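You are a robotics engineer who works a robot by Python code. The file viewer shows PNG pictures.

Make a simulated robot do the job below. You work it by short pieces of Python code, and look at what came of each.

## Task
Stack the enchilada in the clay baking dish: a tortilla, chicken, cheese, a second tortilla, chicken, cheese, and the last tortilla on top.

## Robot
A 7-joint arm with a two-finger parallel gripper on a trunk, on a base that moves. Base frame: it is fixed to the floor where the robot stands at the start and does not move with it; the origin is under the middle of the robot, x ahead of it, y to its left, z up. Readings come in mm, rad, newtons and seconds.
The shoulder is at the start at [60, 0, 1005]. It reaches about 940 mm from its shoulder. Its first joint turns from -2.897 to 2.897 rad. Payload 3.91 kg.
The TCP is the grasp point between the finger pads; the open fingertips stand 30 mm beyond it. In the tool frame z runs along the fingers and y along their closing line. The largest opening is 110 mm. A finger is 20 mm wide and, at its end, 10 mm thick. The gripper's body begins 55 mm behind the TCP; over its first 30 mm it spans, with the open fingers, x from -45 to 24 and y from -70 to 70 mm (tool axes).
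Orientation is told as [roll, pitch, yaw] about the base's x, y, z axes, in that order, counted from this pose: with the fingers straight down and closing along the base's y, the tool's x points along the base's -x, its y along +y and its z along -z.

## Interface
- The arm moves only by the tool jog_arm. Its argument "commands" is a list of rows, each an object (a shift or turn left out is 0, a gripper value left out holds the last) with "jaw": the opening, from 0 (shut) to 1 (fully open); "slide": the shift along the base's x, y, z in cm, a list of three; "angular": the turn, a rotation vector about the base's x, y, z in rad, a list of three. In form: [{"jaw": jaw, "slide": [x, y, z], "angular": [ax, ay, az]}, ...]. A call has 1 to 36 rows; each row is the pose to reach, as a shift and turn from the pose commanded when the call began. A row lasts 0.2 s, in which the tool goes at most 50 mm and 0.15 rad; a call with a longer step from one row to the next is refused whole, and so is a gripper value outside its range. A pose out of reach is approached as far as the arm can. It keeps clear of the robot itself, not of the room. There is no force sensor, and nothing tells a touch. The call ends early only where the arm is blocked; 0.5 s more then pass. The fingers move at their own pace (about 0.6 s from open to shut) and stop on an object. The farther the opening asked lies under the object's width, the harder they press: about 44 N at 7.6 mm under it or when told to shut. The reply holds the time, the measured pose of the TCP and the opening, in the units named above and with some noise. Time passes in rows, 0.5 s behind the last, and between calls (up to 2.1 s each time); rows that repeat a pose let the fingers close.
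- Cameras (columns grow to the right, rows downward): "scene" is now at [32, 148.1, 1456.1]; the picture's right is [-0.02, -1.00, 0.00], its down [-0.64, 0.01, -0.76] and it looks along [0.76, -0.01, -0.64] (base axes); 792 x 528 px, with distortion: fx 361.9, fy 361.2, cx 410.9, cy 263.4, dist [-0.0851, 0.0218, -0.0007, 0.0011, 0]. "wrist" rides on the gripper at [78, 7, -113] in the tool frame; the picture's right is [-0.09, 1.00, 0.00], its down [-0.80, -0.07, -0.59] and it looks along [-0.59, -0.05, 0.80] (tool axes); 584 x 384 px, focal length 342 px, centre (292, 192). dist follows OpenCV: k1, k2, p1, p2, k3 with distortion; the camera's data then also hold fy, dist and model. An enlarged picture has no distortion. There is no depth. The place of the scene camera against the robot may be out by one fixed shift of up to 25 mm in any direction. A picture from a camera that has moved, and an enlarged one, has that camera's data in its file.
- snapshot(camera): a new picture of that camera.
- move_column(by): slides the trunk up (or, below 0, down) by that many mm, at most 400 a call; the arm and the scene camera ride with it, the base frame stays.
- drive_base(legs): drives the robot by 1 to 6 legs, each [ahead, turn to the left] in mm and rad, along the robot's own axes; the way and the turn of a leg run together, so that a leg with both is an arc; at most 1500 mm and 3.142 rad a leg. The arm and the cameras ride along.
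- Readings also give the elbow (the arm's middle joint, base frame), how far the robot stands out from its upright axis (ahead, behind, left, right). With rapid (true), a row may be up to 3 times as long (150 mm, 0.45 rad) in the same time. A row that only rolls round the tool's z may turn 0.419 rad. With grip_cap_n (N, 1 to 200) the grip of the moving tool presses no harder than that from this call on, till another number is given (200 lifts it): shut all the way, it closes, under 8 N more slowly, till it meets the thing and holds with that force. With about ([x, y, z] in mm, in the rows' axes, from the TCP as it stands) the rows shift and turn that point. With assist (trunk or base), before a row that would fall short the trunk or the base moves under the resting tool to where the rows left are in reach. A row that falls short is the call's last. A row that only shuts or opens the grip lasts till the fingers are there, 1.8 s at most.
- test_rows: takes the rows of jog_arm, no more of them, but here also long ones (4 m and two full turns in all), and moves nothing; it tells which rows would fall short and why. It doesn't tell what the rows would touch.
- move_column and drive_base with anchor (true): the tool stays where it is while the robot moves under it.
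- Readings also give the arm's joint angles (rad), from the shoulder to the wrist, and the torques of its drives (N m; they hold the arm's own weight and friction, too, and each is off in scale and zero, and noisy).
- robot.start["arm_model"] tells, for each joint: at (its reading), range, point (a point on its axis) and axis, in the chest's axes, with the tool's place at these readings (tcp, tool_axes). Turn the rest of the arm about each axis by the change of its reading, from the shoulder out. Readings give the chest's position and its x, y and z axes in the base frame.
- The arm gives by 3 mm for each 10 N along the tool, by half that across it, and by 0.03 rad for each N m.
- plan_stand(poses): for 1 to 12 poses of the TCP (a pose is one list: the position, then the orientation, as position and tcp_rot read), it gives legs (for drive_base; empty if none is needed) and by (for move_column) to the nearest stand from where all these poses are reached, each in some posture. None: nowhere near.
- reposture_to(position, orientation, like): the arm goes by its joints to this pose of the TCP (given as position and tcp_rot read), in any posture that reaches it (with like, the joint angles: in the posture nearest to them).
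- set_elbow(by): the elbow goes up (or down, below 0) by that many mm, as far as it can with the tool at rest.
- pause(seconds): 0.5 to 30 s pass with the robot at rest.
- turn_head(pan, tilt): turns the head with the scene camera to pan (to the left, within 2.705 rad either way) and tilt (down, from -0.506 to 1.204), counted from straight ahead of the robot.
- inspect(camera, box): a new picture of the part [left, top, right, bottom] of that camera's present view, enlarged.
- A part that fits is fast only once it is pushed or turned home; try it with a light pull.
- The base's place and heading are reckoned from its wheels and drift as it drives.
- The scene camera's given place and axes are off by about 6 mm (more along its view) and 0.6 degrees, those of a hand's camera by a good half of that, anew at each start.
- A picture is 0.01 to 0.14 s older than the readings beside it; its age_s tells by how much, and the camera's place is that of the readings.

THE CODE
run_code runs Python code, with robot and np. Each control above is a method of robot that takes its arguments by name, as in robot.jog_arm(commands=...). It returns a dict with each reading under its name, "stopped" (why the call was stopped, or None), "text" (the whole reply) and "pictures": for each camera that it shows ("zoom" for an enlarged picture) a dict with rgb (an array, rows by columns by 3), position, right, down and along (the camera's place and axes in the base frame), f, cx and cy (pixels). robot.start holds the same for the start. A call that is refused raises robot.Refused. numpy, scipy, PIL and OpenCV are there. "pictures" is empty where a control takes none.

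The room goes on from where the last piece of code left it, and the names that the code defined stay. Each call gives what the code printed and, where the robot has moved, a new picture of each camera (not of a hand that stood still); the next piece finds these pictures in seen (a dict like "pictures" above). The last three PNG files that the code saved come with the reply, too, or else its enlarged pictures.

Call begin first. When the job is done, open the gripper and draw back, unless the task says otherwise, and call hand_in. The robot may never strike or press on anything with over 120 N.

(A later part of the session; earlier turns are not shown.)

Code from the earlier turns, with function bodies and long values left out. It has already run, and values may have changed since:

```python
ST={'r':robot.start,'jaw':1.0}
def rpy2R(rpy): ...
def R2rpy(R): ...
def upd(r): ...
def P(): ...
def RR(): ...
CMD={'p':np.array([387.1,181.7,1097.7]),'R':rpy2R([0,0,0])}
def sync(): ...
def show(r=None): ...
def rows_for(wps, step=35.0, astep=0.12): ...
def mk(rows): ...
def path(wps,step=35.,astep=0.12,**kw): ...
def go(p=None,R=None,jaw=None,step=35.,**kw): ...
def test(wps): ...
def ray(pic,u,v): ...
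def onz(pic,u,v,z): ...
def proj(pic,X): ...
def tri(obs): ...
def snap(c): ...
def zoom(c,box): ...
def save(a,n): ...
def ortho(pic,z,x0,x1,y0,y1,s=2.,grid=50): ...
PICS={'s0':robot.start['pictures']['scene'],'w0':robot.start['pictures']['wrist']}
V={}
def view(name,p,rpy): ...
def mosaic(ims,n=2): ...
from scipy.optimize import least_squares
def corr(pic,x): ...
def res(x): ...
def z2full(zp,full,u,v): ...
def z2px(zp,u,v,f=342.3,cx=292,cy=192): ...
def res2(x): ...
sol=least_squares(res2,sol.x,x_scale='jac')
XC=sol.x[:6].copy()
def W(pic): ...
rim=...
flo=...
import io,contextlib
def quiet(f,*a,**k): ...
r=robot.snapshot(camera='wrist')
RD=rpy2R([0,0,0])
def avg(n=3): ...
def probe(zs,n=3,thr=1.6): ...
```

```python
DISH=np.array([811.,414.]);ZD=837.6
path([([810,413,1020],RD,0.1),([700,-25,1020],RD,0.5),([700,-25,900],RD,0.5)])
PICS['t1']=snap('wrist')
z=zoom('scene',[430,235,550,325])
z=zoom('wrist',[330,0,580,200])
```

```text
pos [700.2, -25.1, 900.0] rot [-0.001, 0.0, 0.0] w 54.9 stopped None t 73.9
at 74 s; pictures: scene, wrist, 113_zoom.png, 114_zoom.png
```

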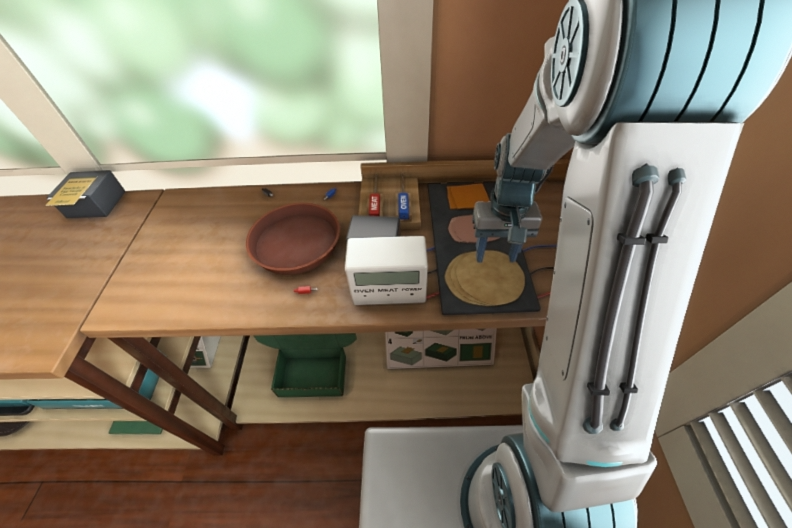

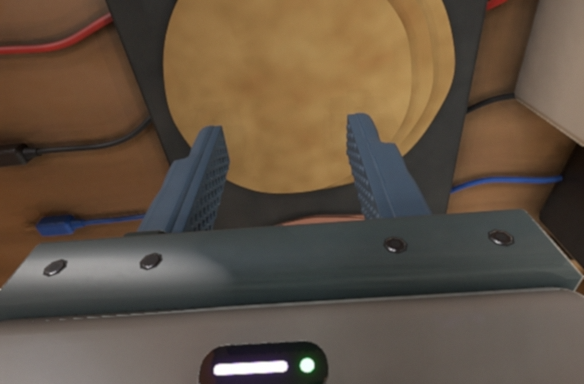

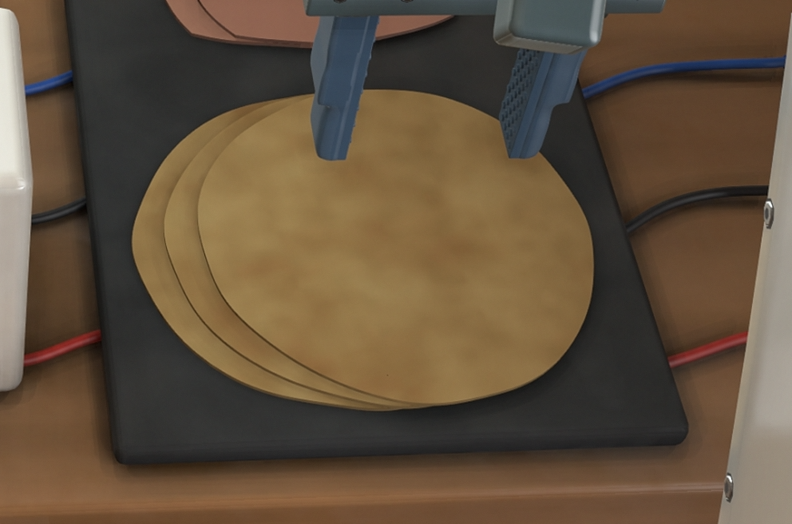

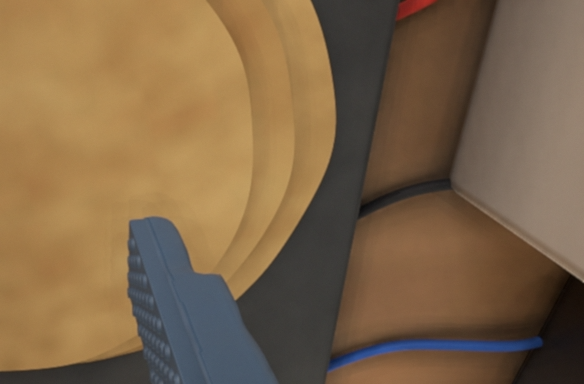

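```python
def probe(zs,n=2,thr=0.5,verbose=True):
    log=[]
    for z_ in zs:
        q=CMD['p'].copy();q[2]=z_
        quiet(go,q)
        p_,t_,o_=avg(n); log.append((z_,p_[2]-z_,t_[1],t_[3]))
        if verbose: print(z_,p_-q,t_,o_*1000)
        if len(log)>2:
            b=np.median(np.array(log[:-1]),0)
            if log[-1][2]-b[2]>thr: break
    return log
path([([783,-88,880],RD,0.05),([783,-88,856],RD,0.05,12)])
L=probe(np.arange(853,836,-1.),thr=0.8)
path([([783,-88,880],RD,0.05),([698,-24,880],RD,0.5),([698,-24,860],RD,0.5,10)])
L=probe(np.arange(L[-1][0]+11,L[-1][0],-1.),thr=0.4)
```

```text
pos [783.1, -87.1, 855.2] rot [0.005, 0.003, 0.001] w 4.9 stopped None t 75.6
853.0 [ 1.4  -0.3  -0.55] [  0.34 -18.74  -1.77  -6.37   0.01   0.02  -0.06] [5. 2. 1.]
852.0 [ 0.2  0.4 -1. ] [  0.23 -18.6   -1.84  -6.29   0.01   0.01  -0.06] [5. 2. 1.]
851.0 [-0.1   2.   -1.05] [  0.24 -18.69  -1.75  -6.33   0.01   0.03  -0.06] [5. 2. 1.]
850.0 [ 0.1  0.1 -0.8] [  0.31 -18.65  -1.77  -6.41   0.01   0.01  -0.06] [5. 2. 1.]
849.0 [ 0.  -0.1 -1.1] [  0.18 -18.59  -1.78  -6.27   0.03   0.03  -0.09] [5. 2. 1.]
848.0 [-0.8  1.2  0.4] [  0.28 -18.68  -1.82  -6.33   0.02   0.04  -0.06] [5. 2. 1.]
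847.0 [-0.4  1.2  0.1] [  0.21 -18.66  -1.75  -6.37   0.01   0.01  -0.06] [5. 2. 1.]
846.0 [-0.3  0.7 -0.4] [  0.21 -18.7   -1.72  -6.27   0.01   0.02  -0.06] [5. 2. 1.]
845.0 [-0.6  0.  -0.8] [  0.33 -18.84  -1.73  -6.21   0.02   0.01  -0.07] [5. 2. 1.]
844.0 [-0.6  0.   0.2] [  0.2  -18.73  -1.8   -6.27   0.02   0.01  -0.07] [5. 2. 1.]
843.0 [ 0.2   0.35 -0.4 ] [  0.26 -18.76  -1.72  -6.21   0.02   0.03  -0.07] [5. 2. 1.]
842.0 [-1.6  0.7 -0.8] [  0.12 -18.26  -1.64  -5.96   0.04   0.01  -0.07] [4. 2. 1.]
841.0 [-1.6  0.7  0.2] [  0.2  -17.46  -1.55  -5.59   0.04  -0.04  -0.07] [4. 2. 1.]
pos [697.4, -24.1, 858.5] rot [0.002, 0.0, 0.0] w 54.7 stopped None t 96.8
852.0 [-0.95 -0.1   0.9 ] [  0.19 -14.93  -1.52  -5.54   0.01   0.03  -0.07] [2. 0. 0.]
851.0 [ 0.1 -1.  -0.7] [  0.2  -15.04  -1.44  -5.51   0.01   0.03  -0.07] [2. 0. 0.]
850.0 [-0.25  0.1   0.1 ] [  0.29 -14.99  -1.43  -5.37  -0.01   0.03  -0.07] [2. 0. 0.]
849.0 [-0.4   0.6   0.15] [  0.3  -15.26  -1.46  -5.34   0.01   0.01  -0.06] [2. 0. 0.]
848.0 [ 1.    0.8  -0.35] [  0.18 -15.14  -1.42  -5.42   0.     0.01  -0.07] [2. 0. 0.]
847.0 [0.5 0.9 1.4] [  0.21 -14.35  -1.35  -4.87   0.04   0.05  -0.07] [ 2. -2.  0.]
at 105 s; pictures: scene, wrist
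```

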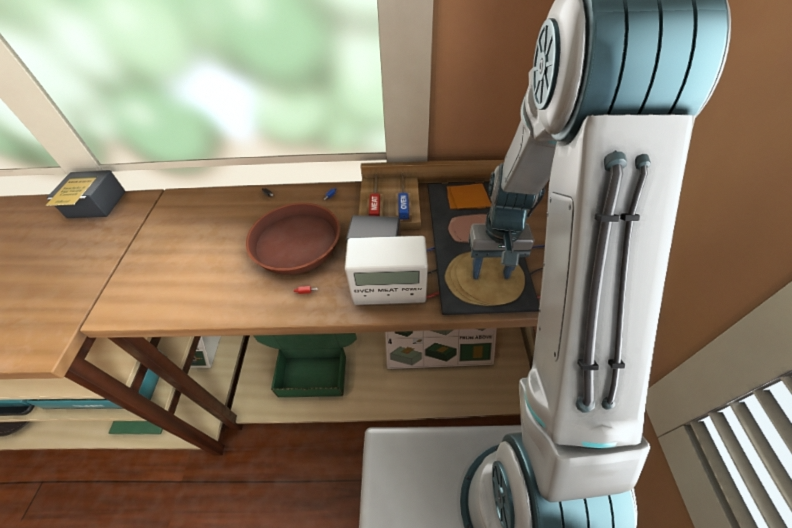

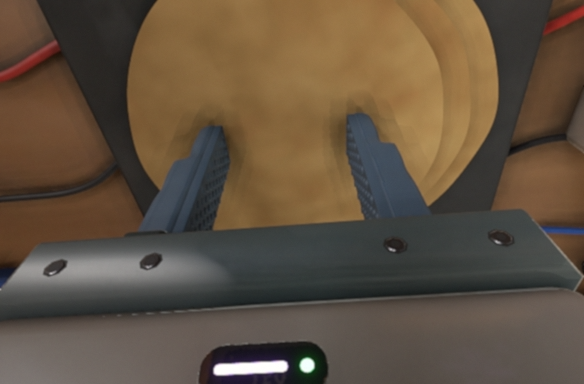

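```python
go([698,-24,846.4])
print(avg(2))
path([(None,None,0.45),(None,None,0.40),(None,None,0.36)])
print(avg(2))
z=zoom('scene',[430,235,550,325])
```

```text
pos [698.5, -23.1, 848.3] rot [0.002, -0.002, 0.0] w 54.7 stopped None t 105.8
(array([698.5, -23.1, 848.3]), array([  0.18, -13.84,  -1.3 ,  -4.67,   0.04,   0.02,  -0.08]), array([ 0., -0.,  0.]))
pos [698.5, -23.0, 848.2] rot [0.001, -0.002, 0.0] w 39.2 stopped None t 108.2
(array([698.5, -23. , 848.2]), array([  0.17, -13.73,  -1.27,  -4.73,   0.04,   0.01,  -0.07]), array([ 0., -0.,  0.]))
at 109 s; pictures: scene, wrist, 182_zoom.png
```

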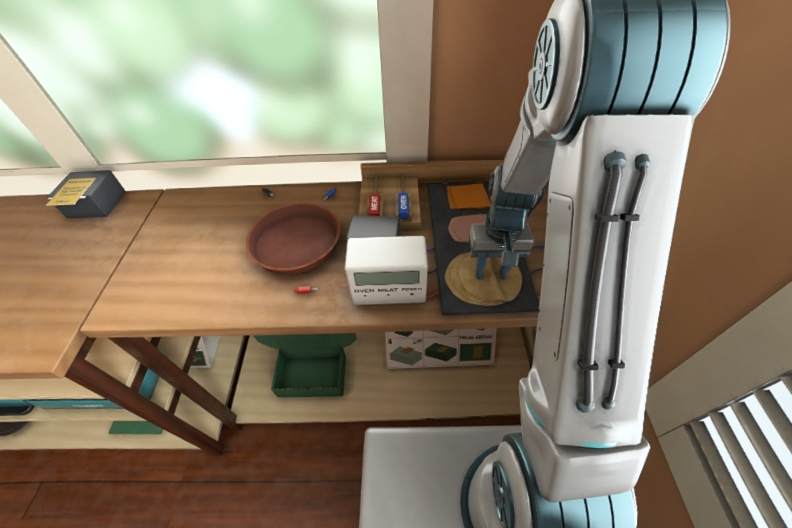

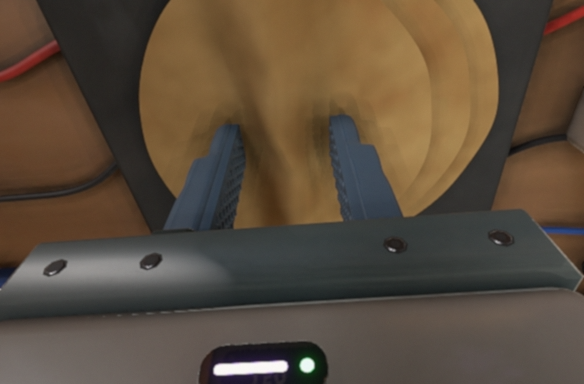

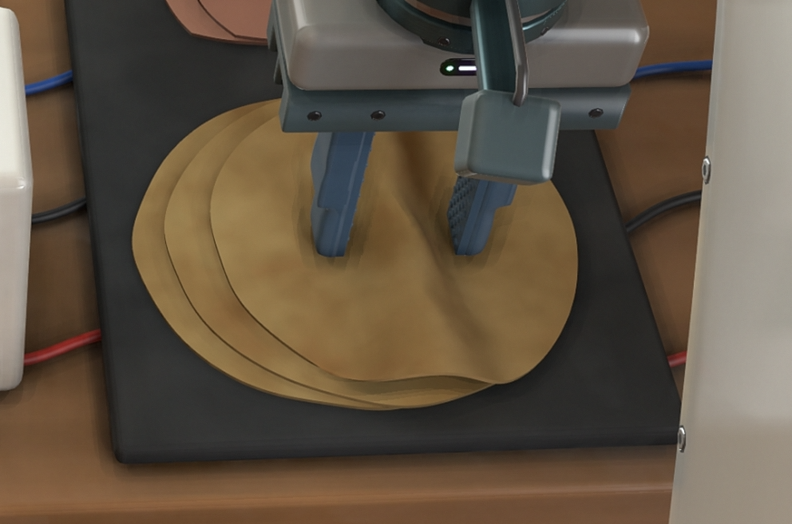

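```python
path([(None,None,0.30),(None,None,0.24),(None,None,0.18),(None,None,0.12)],grip_cap_n=12)
print(avg(2))
z=zoom('scene',[430,235,550,325])
z=zoom('wrist',[150,0,450,230])
```

```text
pos [698.5, -23.1, 848.2] rot [0.001, -0.006, 0.003] w 12.5 stopped None t 111.5
(array([698.5, -23. , 848.2]), array([  0.24, -13.58,  -1.33,  -4.75,   0.01,   0.03,  -0.07]), array([ 0.  , -0.01,  0.  ]))
at 113 s; pictures: scene, wrist, 187_zoom.png, 188_zoom.png
```

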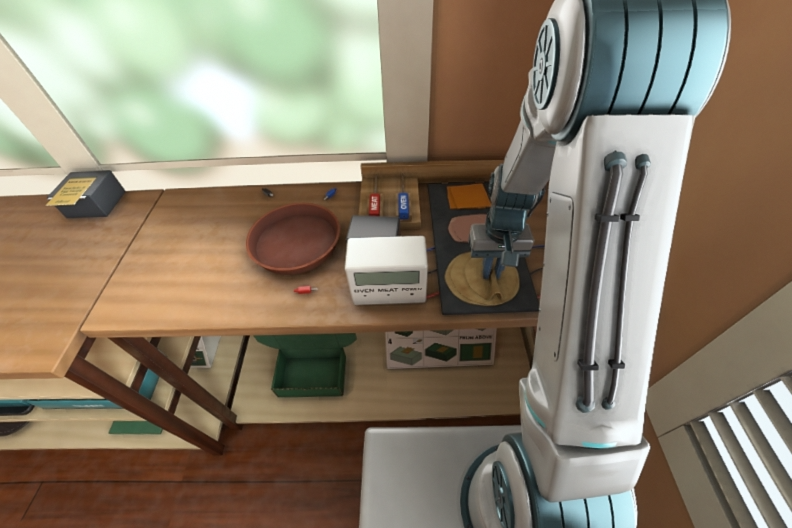

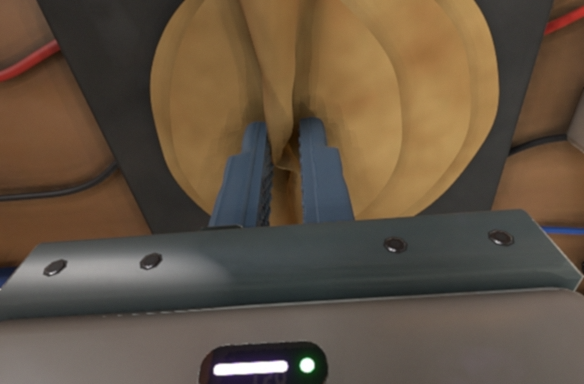

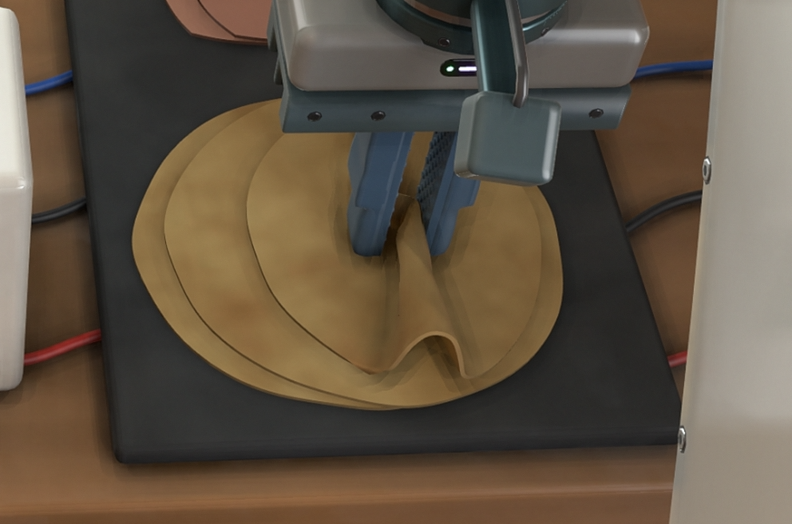

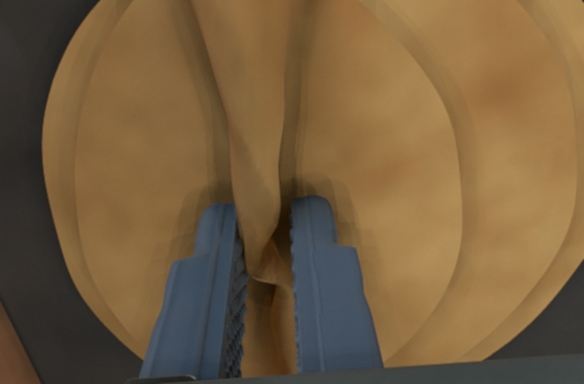

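```python
path([(None,None,0.07),(None,None,0.015),(None,None,0.015),(None,None,0.015)])
print(avg(2),ST['r']['gripper_width'])
go([698,-24,875],step=6)
z=zoom('scene',[430,225,550,325])
```

```text
pos [698.7, -23.2, 848.3] rot [-0.001, 0.0, 0.001] w 3.7 stopped None t 114.3
(array([698.7, -23.2, 848.3]), array([  0.14, -13.68,  -1.29,  -4.64,   0.06,   0.01,  -0.07]), array([-0.,  0.,  0.])) 3.7
pos [697.9, -24.0, 874.4] rot [-0.001, 0.0, 0.001] w 3.3 stopped None t 116.8
at 117 s; pictures: scene, wrist, 194_zoom.png
```

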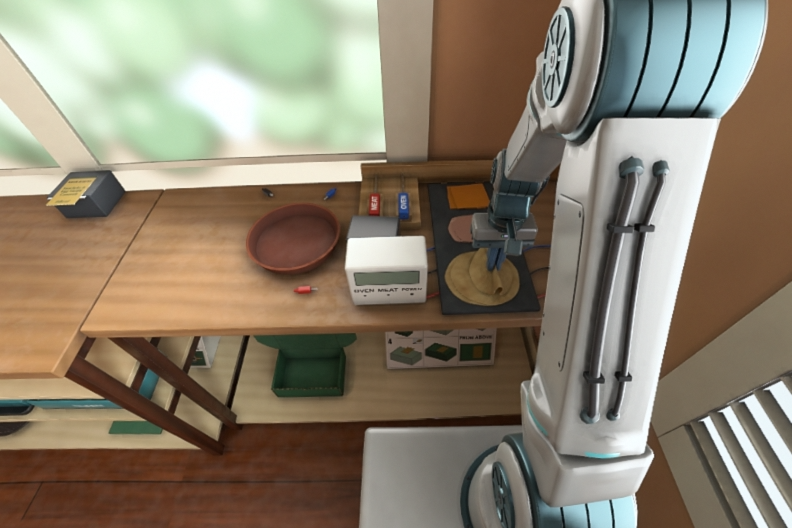

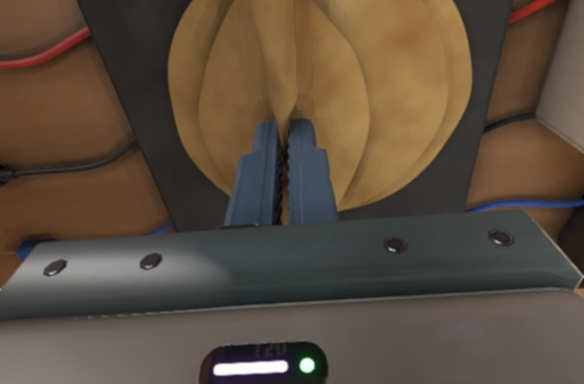

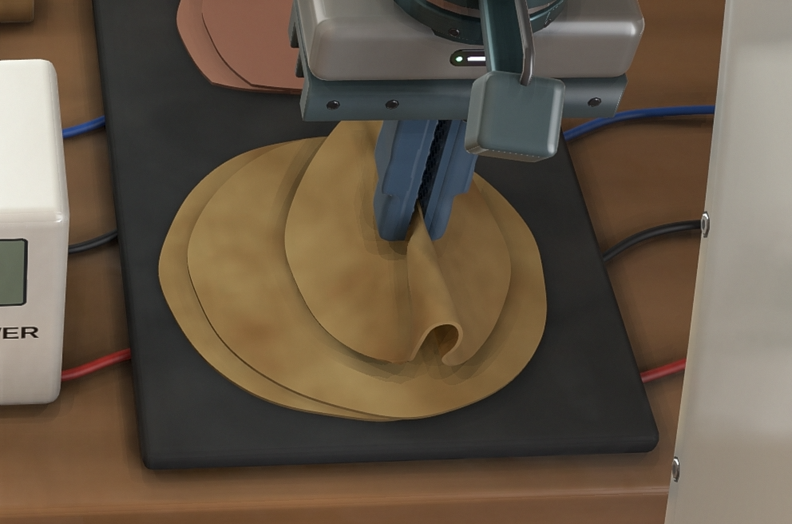

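```python
go([698,-24,1030],step=15)
z=zoom('scene',[420,130,600,330])
```

```text
pos [697.9, -25.5, 1029.0] rot [-0.003, 0.0, 0.001] w 3.3 stopped None t 119.4
at 120 s; pictures: scene, wrist, 197_zoom.png
```

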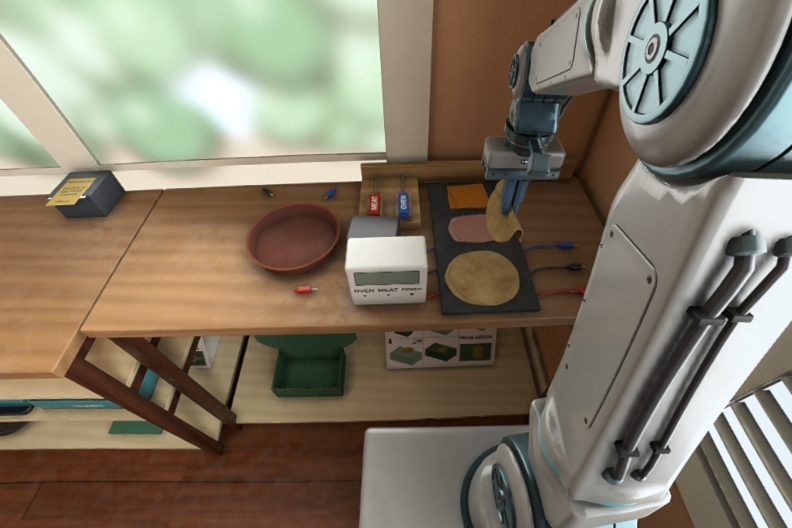

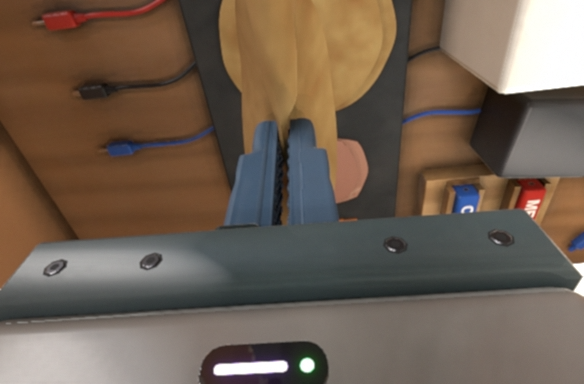

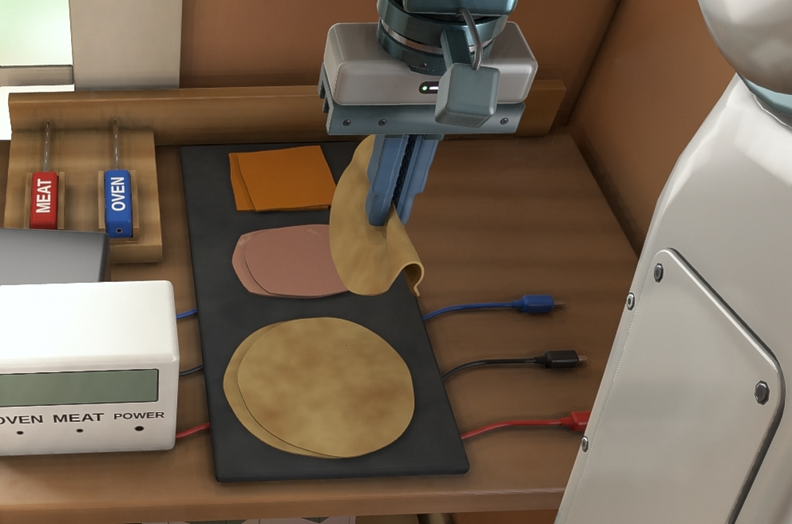

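```python
path([([700,-10,1050],RD,None),([811,414,1050],RD,None),([811,414,910],RD,None)],step=22)
z=zoom('scene',[225,170,375,290])
```

```text
pos [812.0, 415.5, 910.6] rot [-0.003, 0.0, 0.001] w 3.3 stopped None t 125.8
at 126 s; pictures: scene, wrist, 200_zoom.png
```

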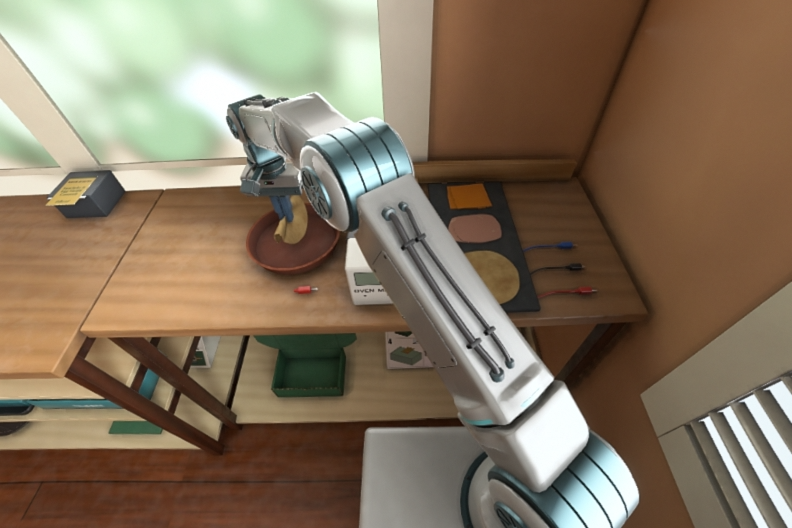

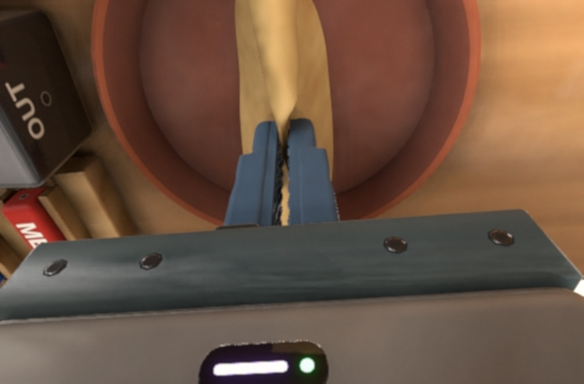

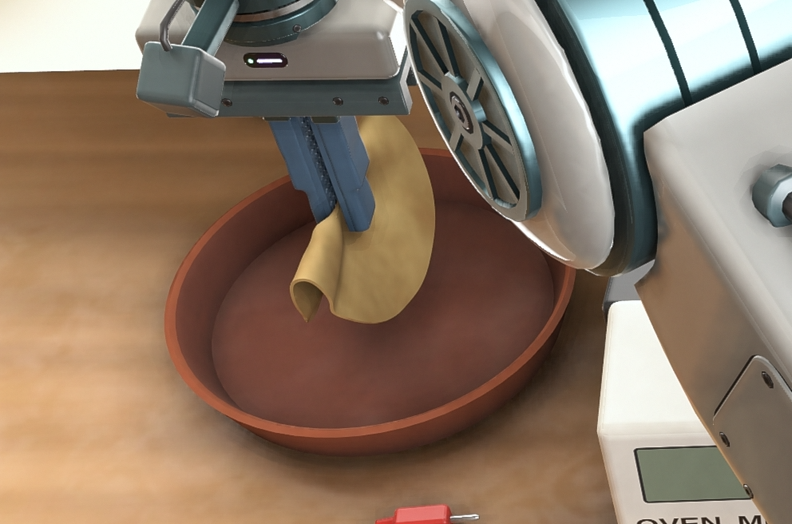

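```python
go([811,414,878],step=6)
a=zoom('scene',[235,190,355,280]); w1=snap('wrist')
go([811,414,866],step=5)
b=zoom('scene',[235,190,355,280]); w2=snap('wrist')
save(np.hstack([a['rgb'],b['rgb']]),'a.png');save(np.hstack([w1['rgb'],w2['rgb']]),'b.png')
```

```text
pos [810.1, 414.2, 876.6] rot [-0.003, 0.0, 0.001] w 3.3 stopped None t 128.4
pos [811.0, 414.2, 864.9] rot [-0.001, 0.0, 0.001] w 3.3 stopped None t 129.6
at 130 s; pictures: scene, wrist, a.png, b.png
```

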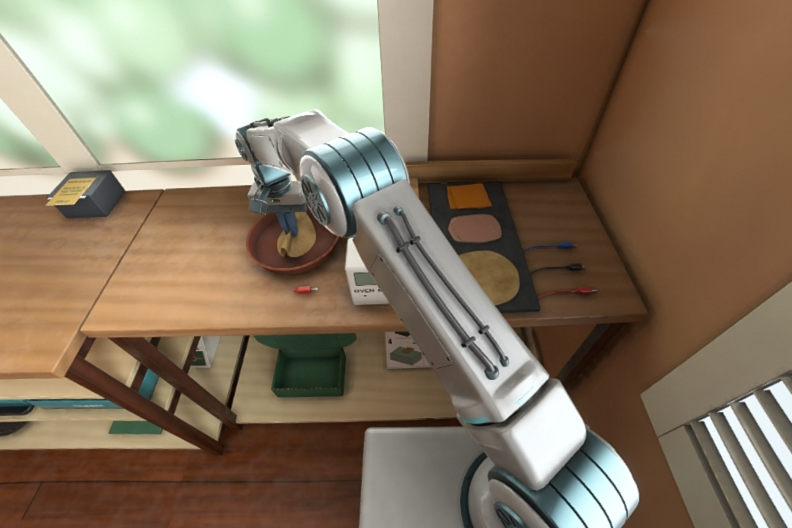

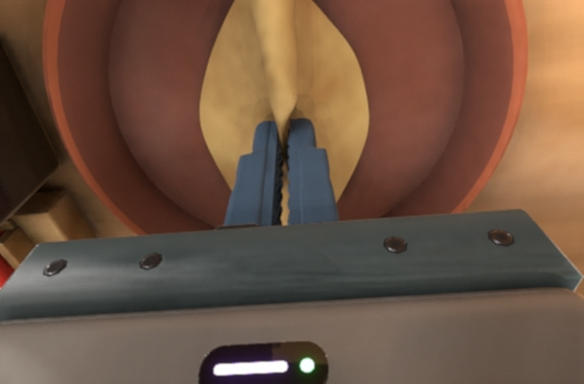

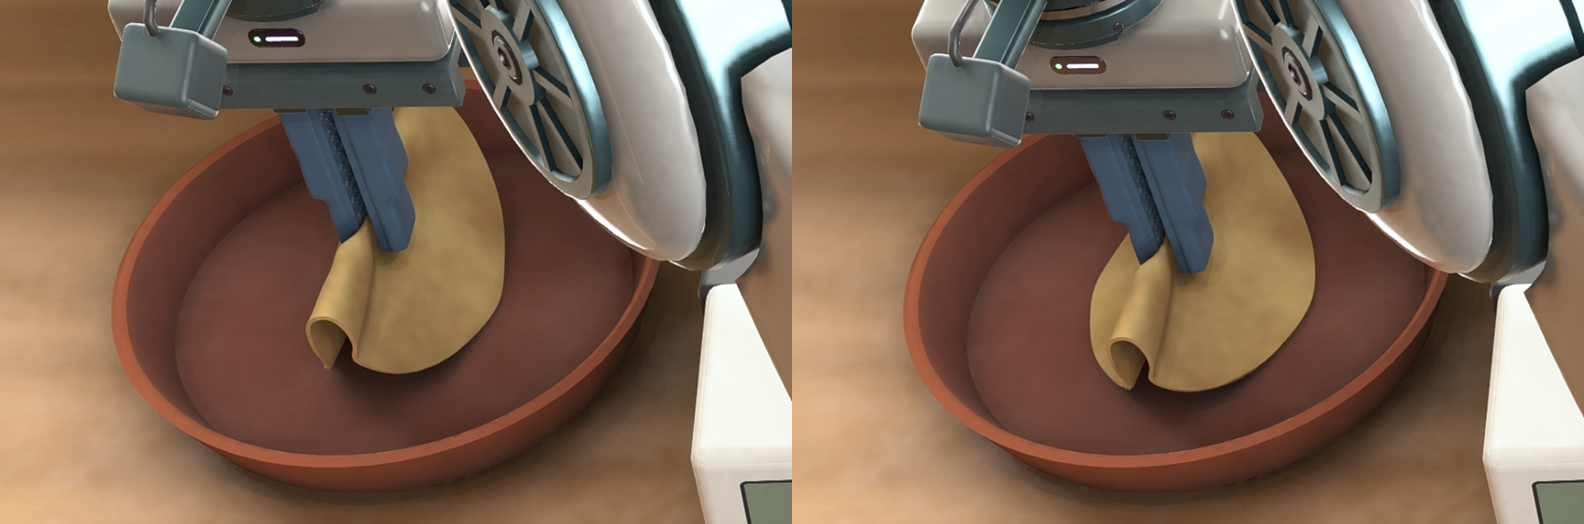

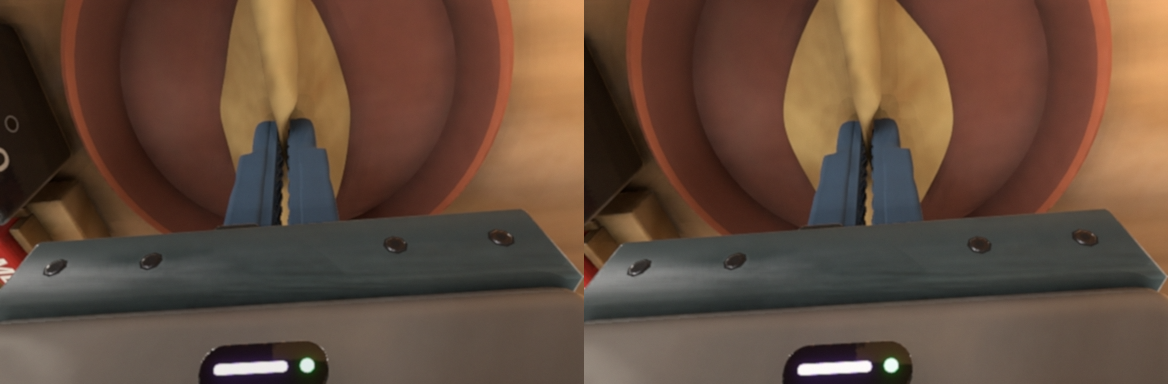

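```python
go([811,414,845],step=4)
L=probe(np.arange(843,836,-1.),thr=0.4)
a=zoom('scene',[235,190,355,280])
```

```text
pos [810.6, 414.5, 845.0] rot [-0.003, 0.0, 0.001] w 3.3 stopped None t 131.2
843.0 [-0.9   0.1  -0.35] [  0.2  -25.01  -0.65  -7.85   0.06   0.01  -0.06] [-1.  0.  1.]
842.0 [ 0.  -0.4 -0.2] [  0.11 -24.77  -0.57  -7.62   0.07  -0.03  -0.07] [-1.  0.  1.]
841.0 [-0.3  -0.4   0.65] [  0.22 -24.29  -0.64  -7.45   0.02   0.08  -0.06] [-1.  0.  1.]
at 136 s; pictures: scene, wrist, 219_zoom.png
```

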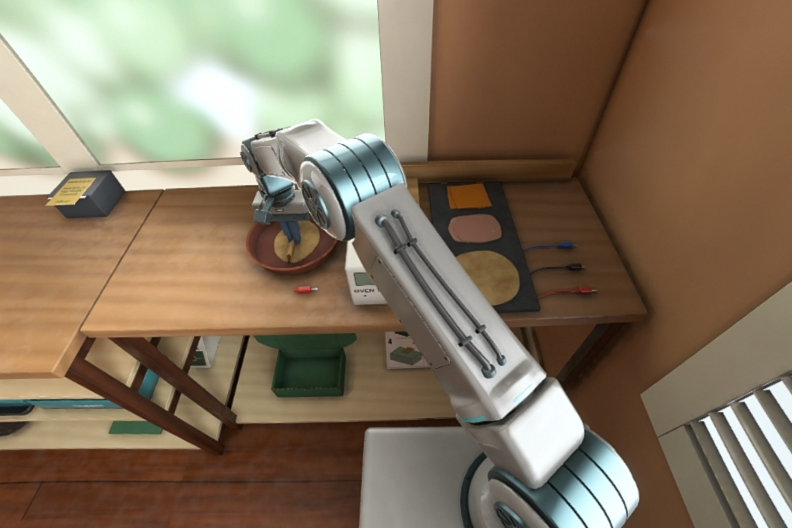

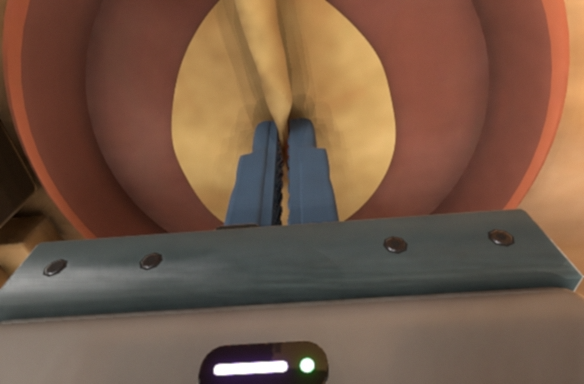

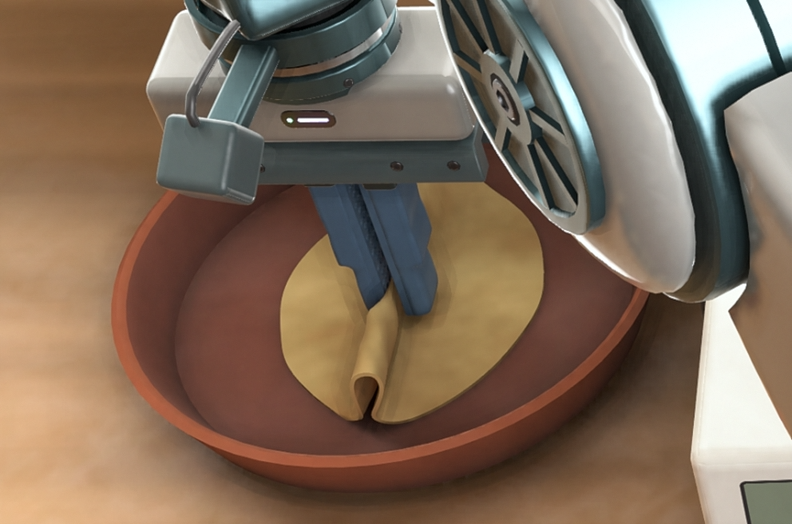

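```python
path([(None,None,0.06),(None,None,0.12)])
go([811,414,839])
print(avg(2))
path([(None,None,j) for j in (0.18,0.24,0.30,0.36,0.42)])
print(avg(2))
a=zoom('scene',[235,190,355,280])
```

```text
pos [812.4, 413.7, 840.3] rot [-0.001, 0.0, 0.001] w 13.8 stopped None t 141.0
pos [810.3, 414.5, 838.5] rot [-0.001, 0.0, 0.001] w 13.8 stopped None t 141.6
(array([810.2, 414.5, 838.4]), array([  0.19, -24.29,  -0.57,  -7.46,   0.06,  -0.04,  -0.06]), array([-0.,  0.,  0.]))
pos [810.3, 415.0, 838.4] rot [-0.003, 0.001, 0.001] w 46.6 stopped None t 148.8
(array([810.3, 415. , 838.4]), array([  0.26, -24.84,  -0.67,  -7.72,   0.04,  -0.01,  -0.08]), array([-0.,  0.,  0.]))
at 150 s; pictures: scene, wrist, 228_zoom.png
```

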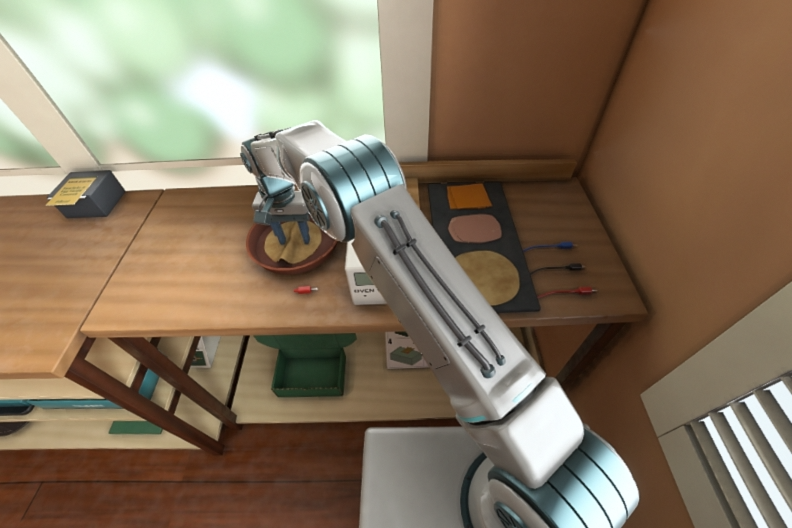

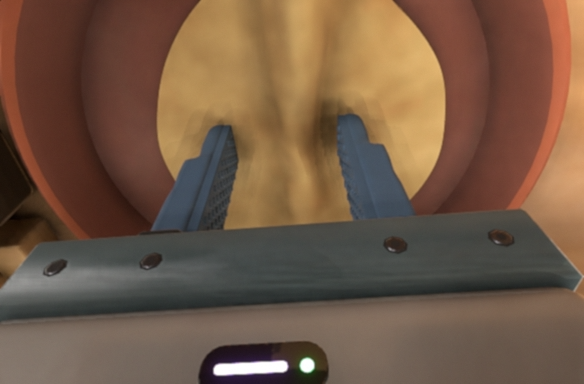

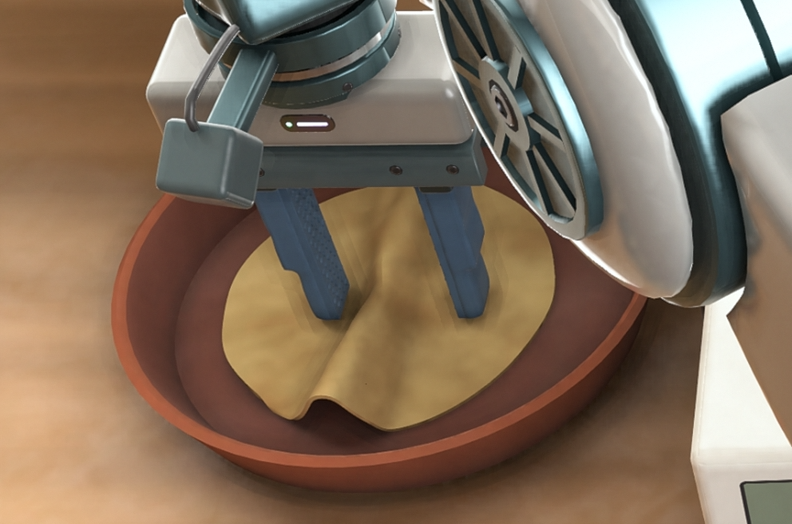

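```python
go([811,414,837.8])
print(avg(2))
path([(None,None,j) for j in (0.47,0.52,0.57)])
print(avg(2))
a=zoom('scene',[235,190,355,280])
```

```text
pos [810.3, 415.0, 838.3] rot [-0.001, 0.0, 0.001] w 46.5 stopped None t 150.1
(array([810.3, 415. , 838.3]), array([  0.01, -23.62,  -0.49,  -7.14,   0.08,  -0.07,  -0.06]), array([-0.,  0.,  0.]))
pos [810.3, 415.0, 838.2] rot [-0.001, -0.002, 0.001] w 63.3 stopped None t 152.1
(array([810.3, 415. , 838.2]), array([  0.23, -22.36,  -0.68,  -6.6 ,   0.05,  -0.11,  -0.06]), array([-0., -0.,  0.]))
at 153 s; pictures: scene, wrist, 236_zoom.png
```

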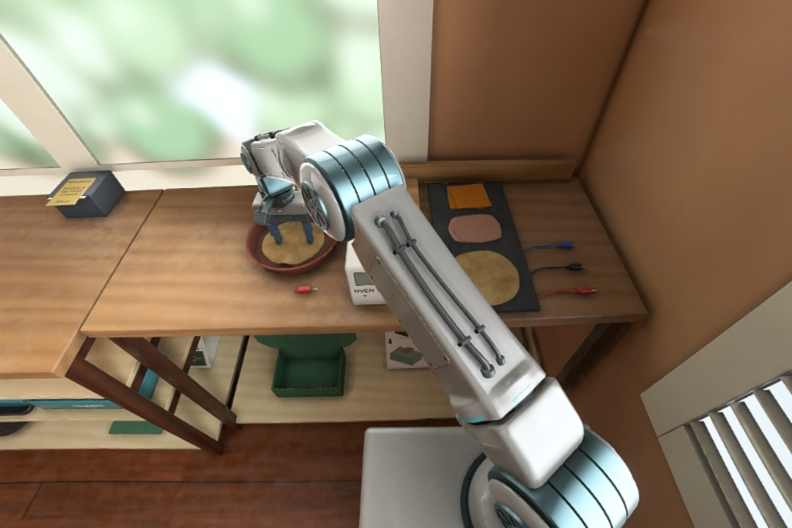

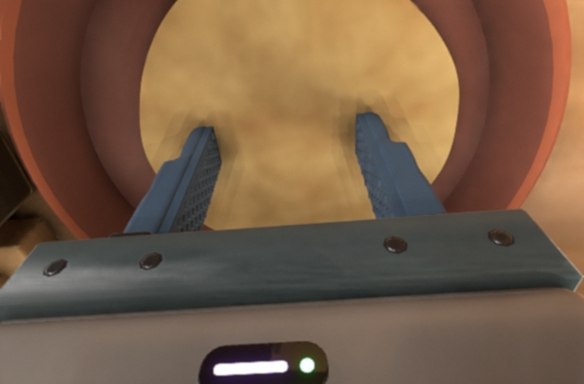

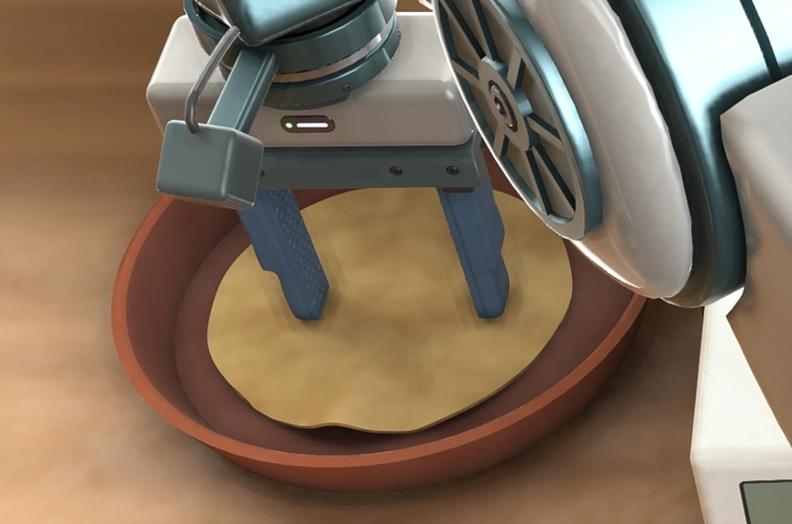

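```python
path([([811,414,850],RD,None,4),([745,414,1010],RD,0.9)])
def dishview(name,z_=809):
    pic=snap('wrist');V[name]=pic
    zp=zoom('wrist',[130,0,480,230]);V[name+'z']=zp
    save(ortho(W(zp),z_,690,930,294,534,3),'dish.png')
dishview('d1')
```

```text
pos [743.8, 415.0, 1008.2] rot [0.004, -0.002, 0.002] w 99.1 stopped None t 155.4
at 155 s; pictures: scene, wrist, dish.png
```

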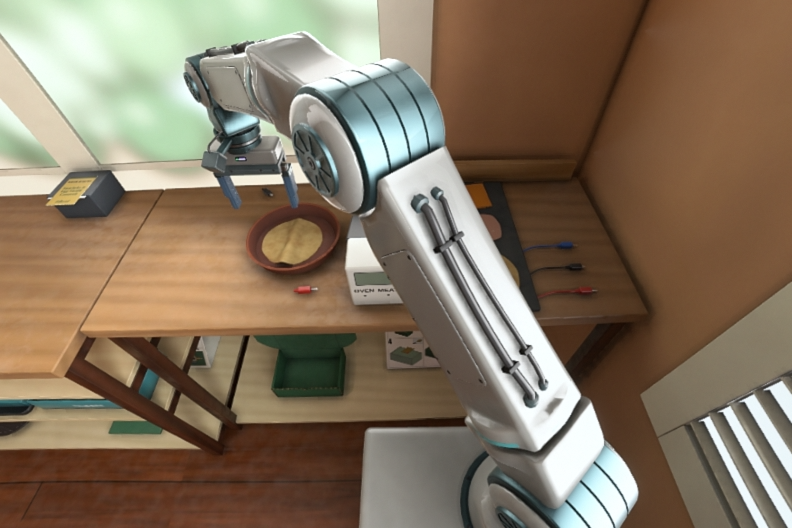

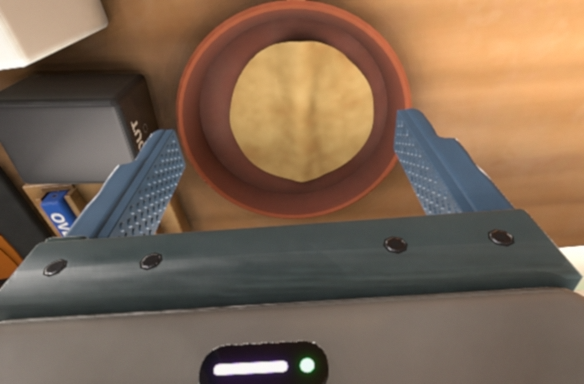

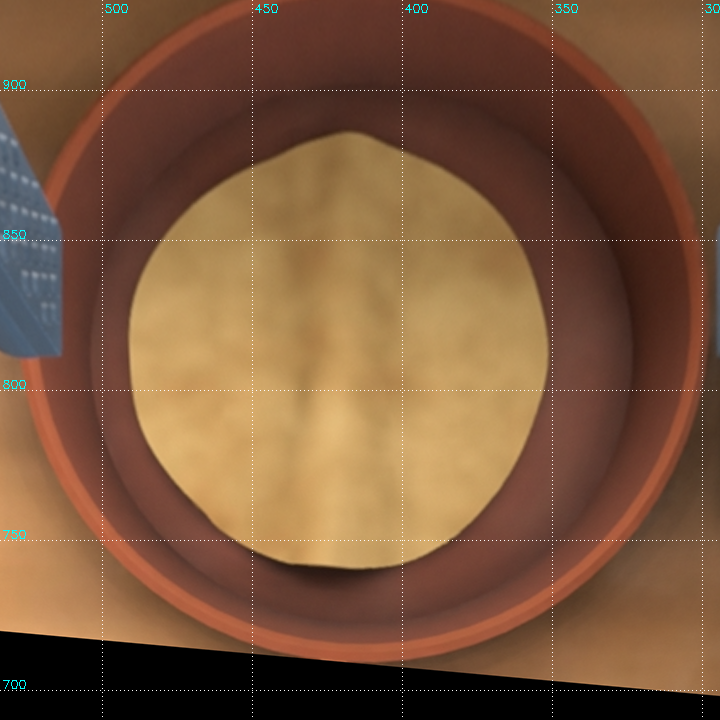

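```python
a=zoom('scene',[245,200,345,280])
robot.pause(seconds=10)
b=zoom('scene',[245,200,345,280])
```

```text
at 165 s; pictures: scene, wrist, 242_zoom.png, 244_zoom.png
```

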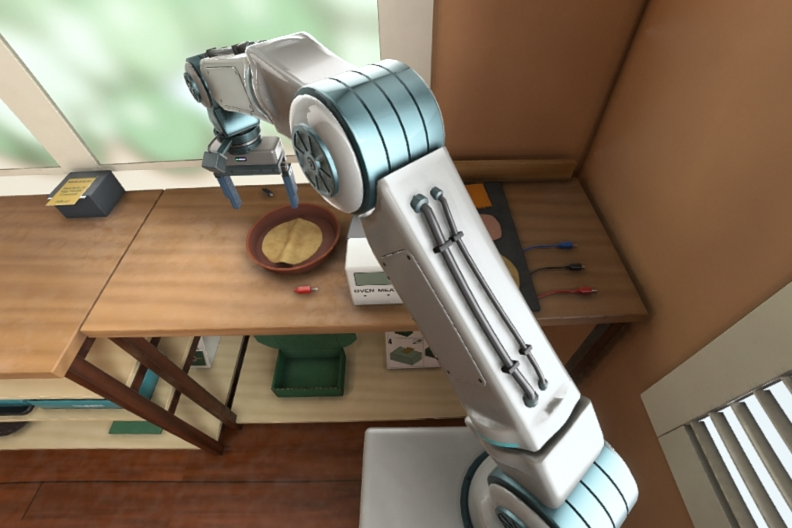

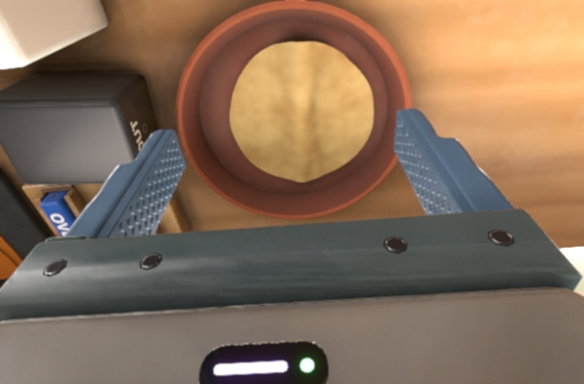

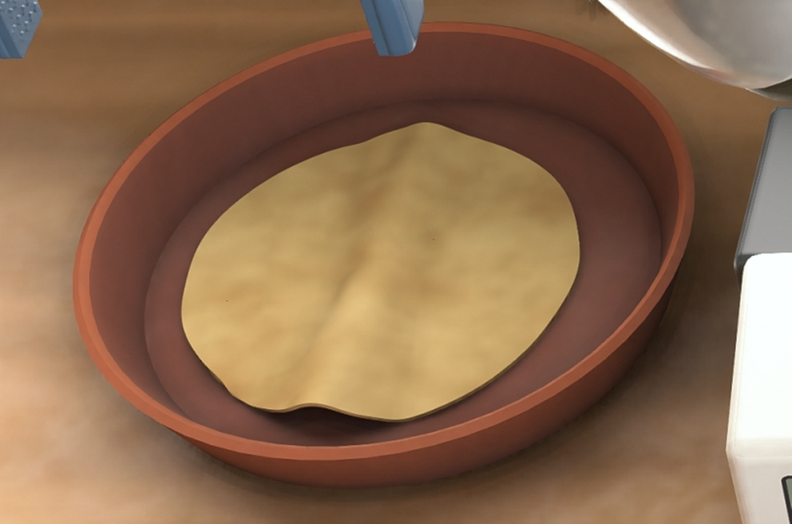

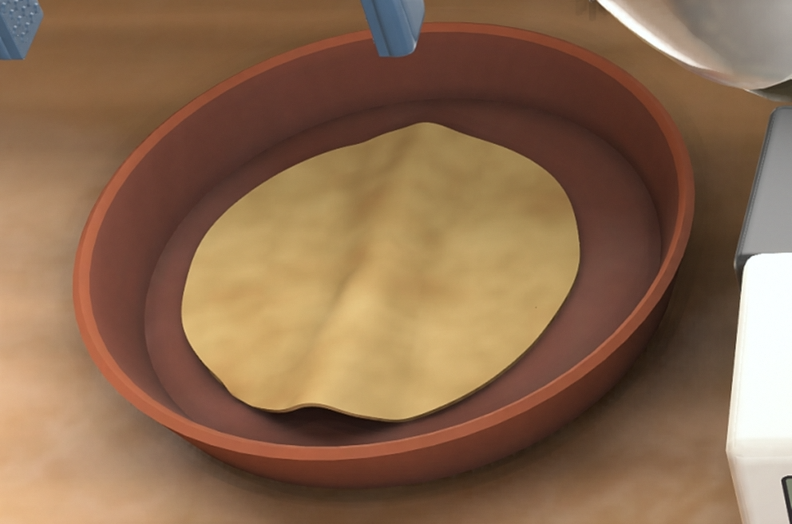

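```python
def pat(x,y,zlow,R=RD,zup=862,hold=4):
    path([([x,y,zup],R,None),([x,y,zlow+5],R,None,6),([x,y,zlow],R,None,2)]+[(None,None,None)]*hold)
    print(avg(1)[1])
    path([([x,y,zlow+6],R,None,3),([x,y,zup],R,None,10)])
go([811,421,880],RD,0.04)
pat(811,421,837.8)
a=zoom('scene',[245,200,345,280])
pat(758,423,837.8)
pat(862,418,837.8)
path([([745,414,1010],RD,0.9)])
b=zoom('scene',[245,200,345,280])
dishview('d1b')
save(np.hstack([a['rgb'],b['rgb']]),'a.png')
```

```text
pos [812.4, 423.1, 879.2] rot [-0.004, 0.003, -0.004] w 78.2 stopped None t 167.0
pos [812.2, 422.2, 839.7] rot [-0.001, -0.004, -0.004] w 33.8 stopped None t 169.9
[  0.8  -23.89  -0.81  -6.59  -0.01  -0.05  -0.11]
pos [810.6, 421.2, 863.3] rot [-0.001, -0.004, -0.004] w 4.4 stopped None t 171.8
pos [757.5, 423.8, 839.8] rot [-0.001, -0.004, -0.004] w 4.4 stopped None t 174.6
[  0.18 -22.    -0.9   -6.5    0.02   0.08  -0.08]
pos [757.4, 423.8, 861.2] rot [-0.001, -0.004, -0.004] w 4.4 stopped None t 176.4
pos [861.6, 417.8, 839.4] rot [-0.001, -0.004, -0.004] w 4.4 stopped None t 179.3
[  0.19 -25.12  -0.86  -7.52   0.05  -0.08  -0.07]
pos [862.1, 418.1, 861.0] rot [-0.001, -0.004, -0.004] w 4.4 stopped None t 181.0
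pos [746.5, 413.6, 1010.9] rot [0.003, -0.004, -0.003] w 99.2 stopped None t 182.7
at 183 s; pictures: scene, wrist, dish.png, a.png
```

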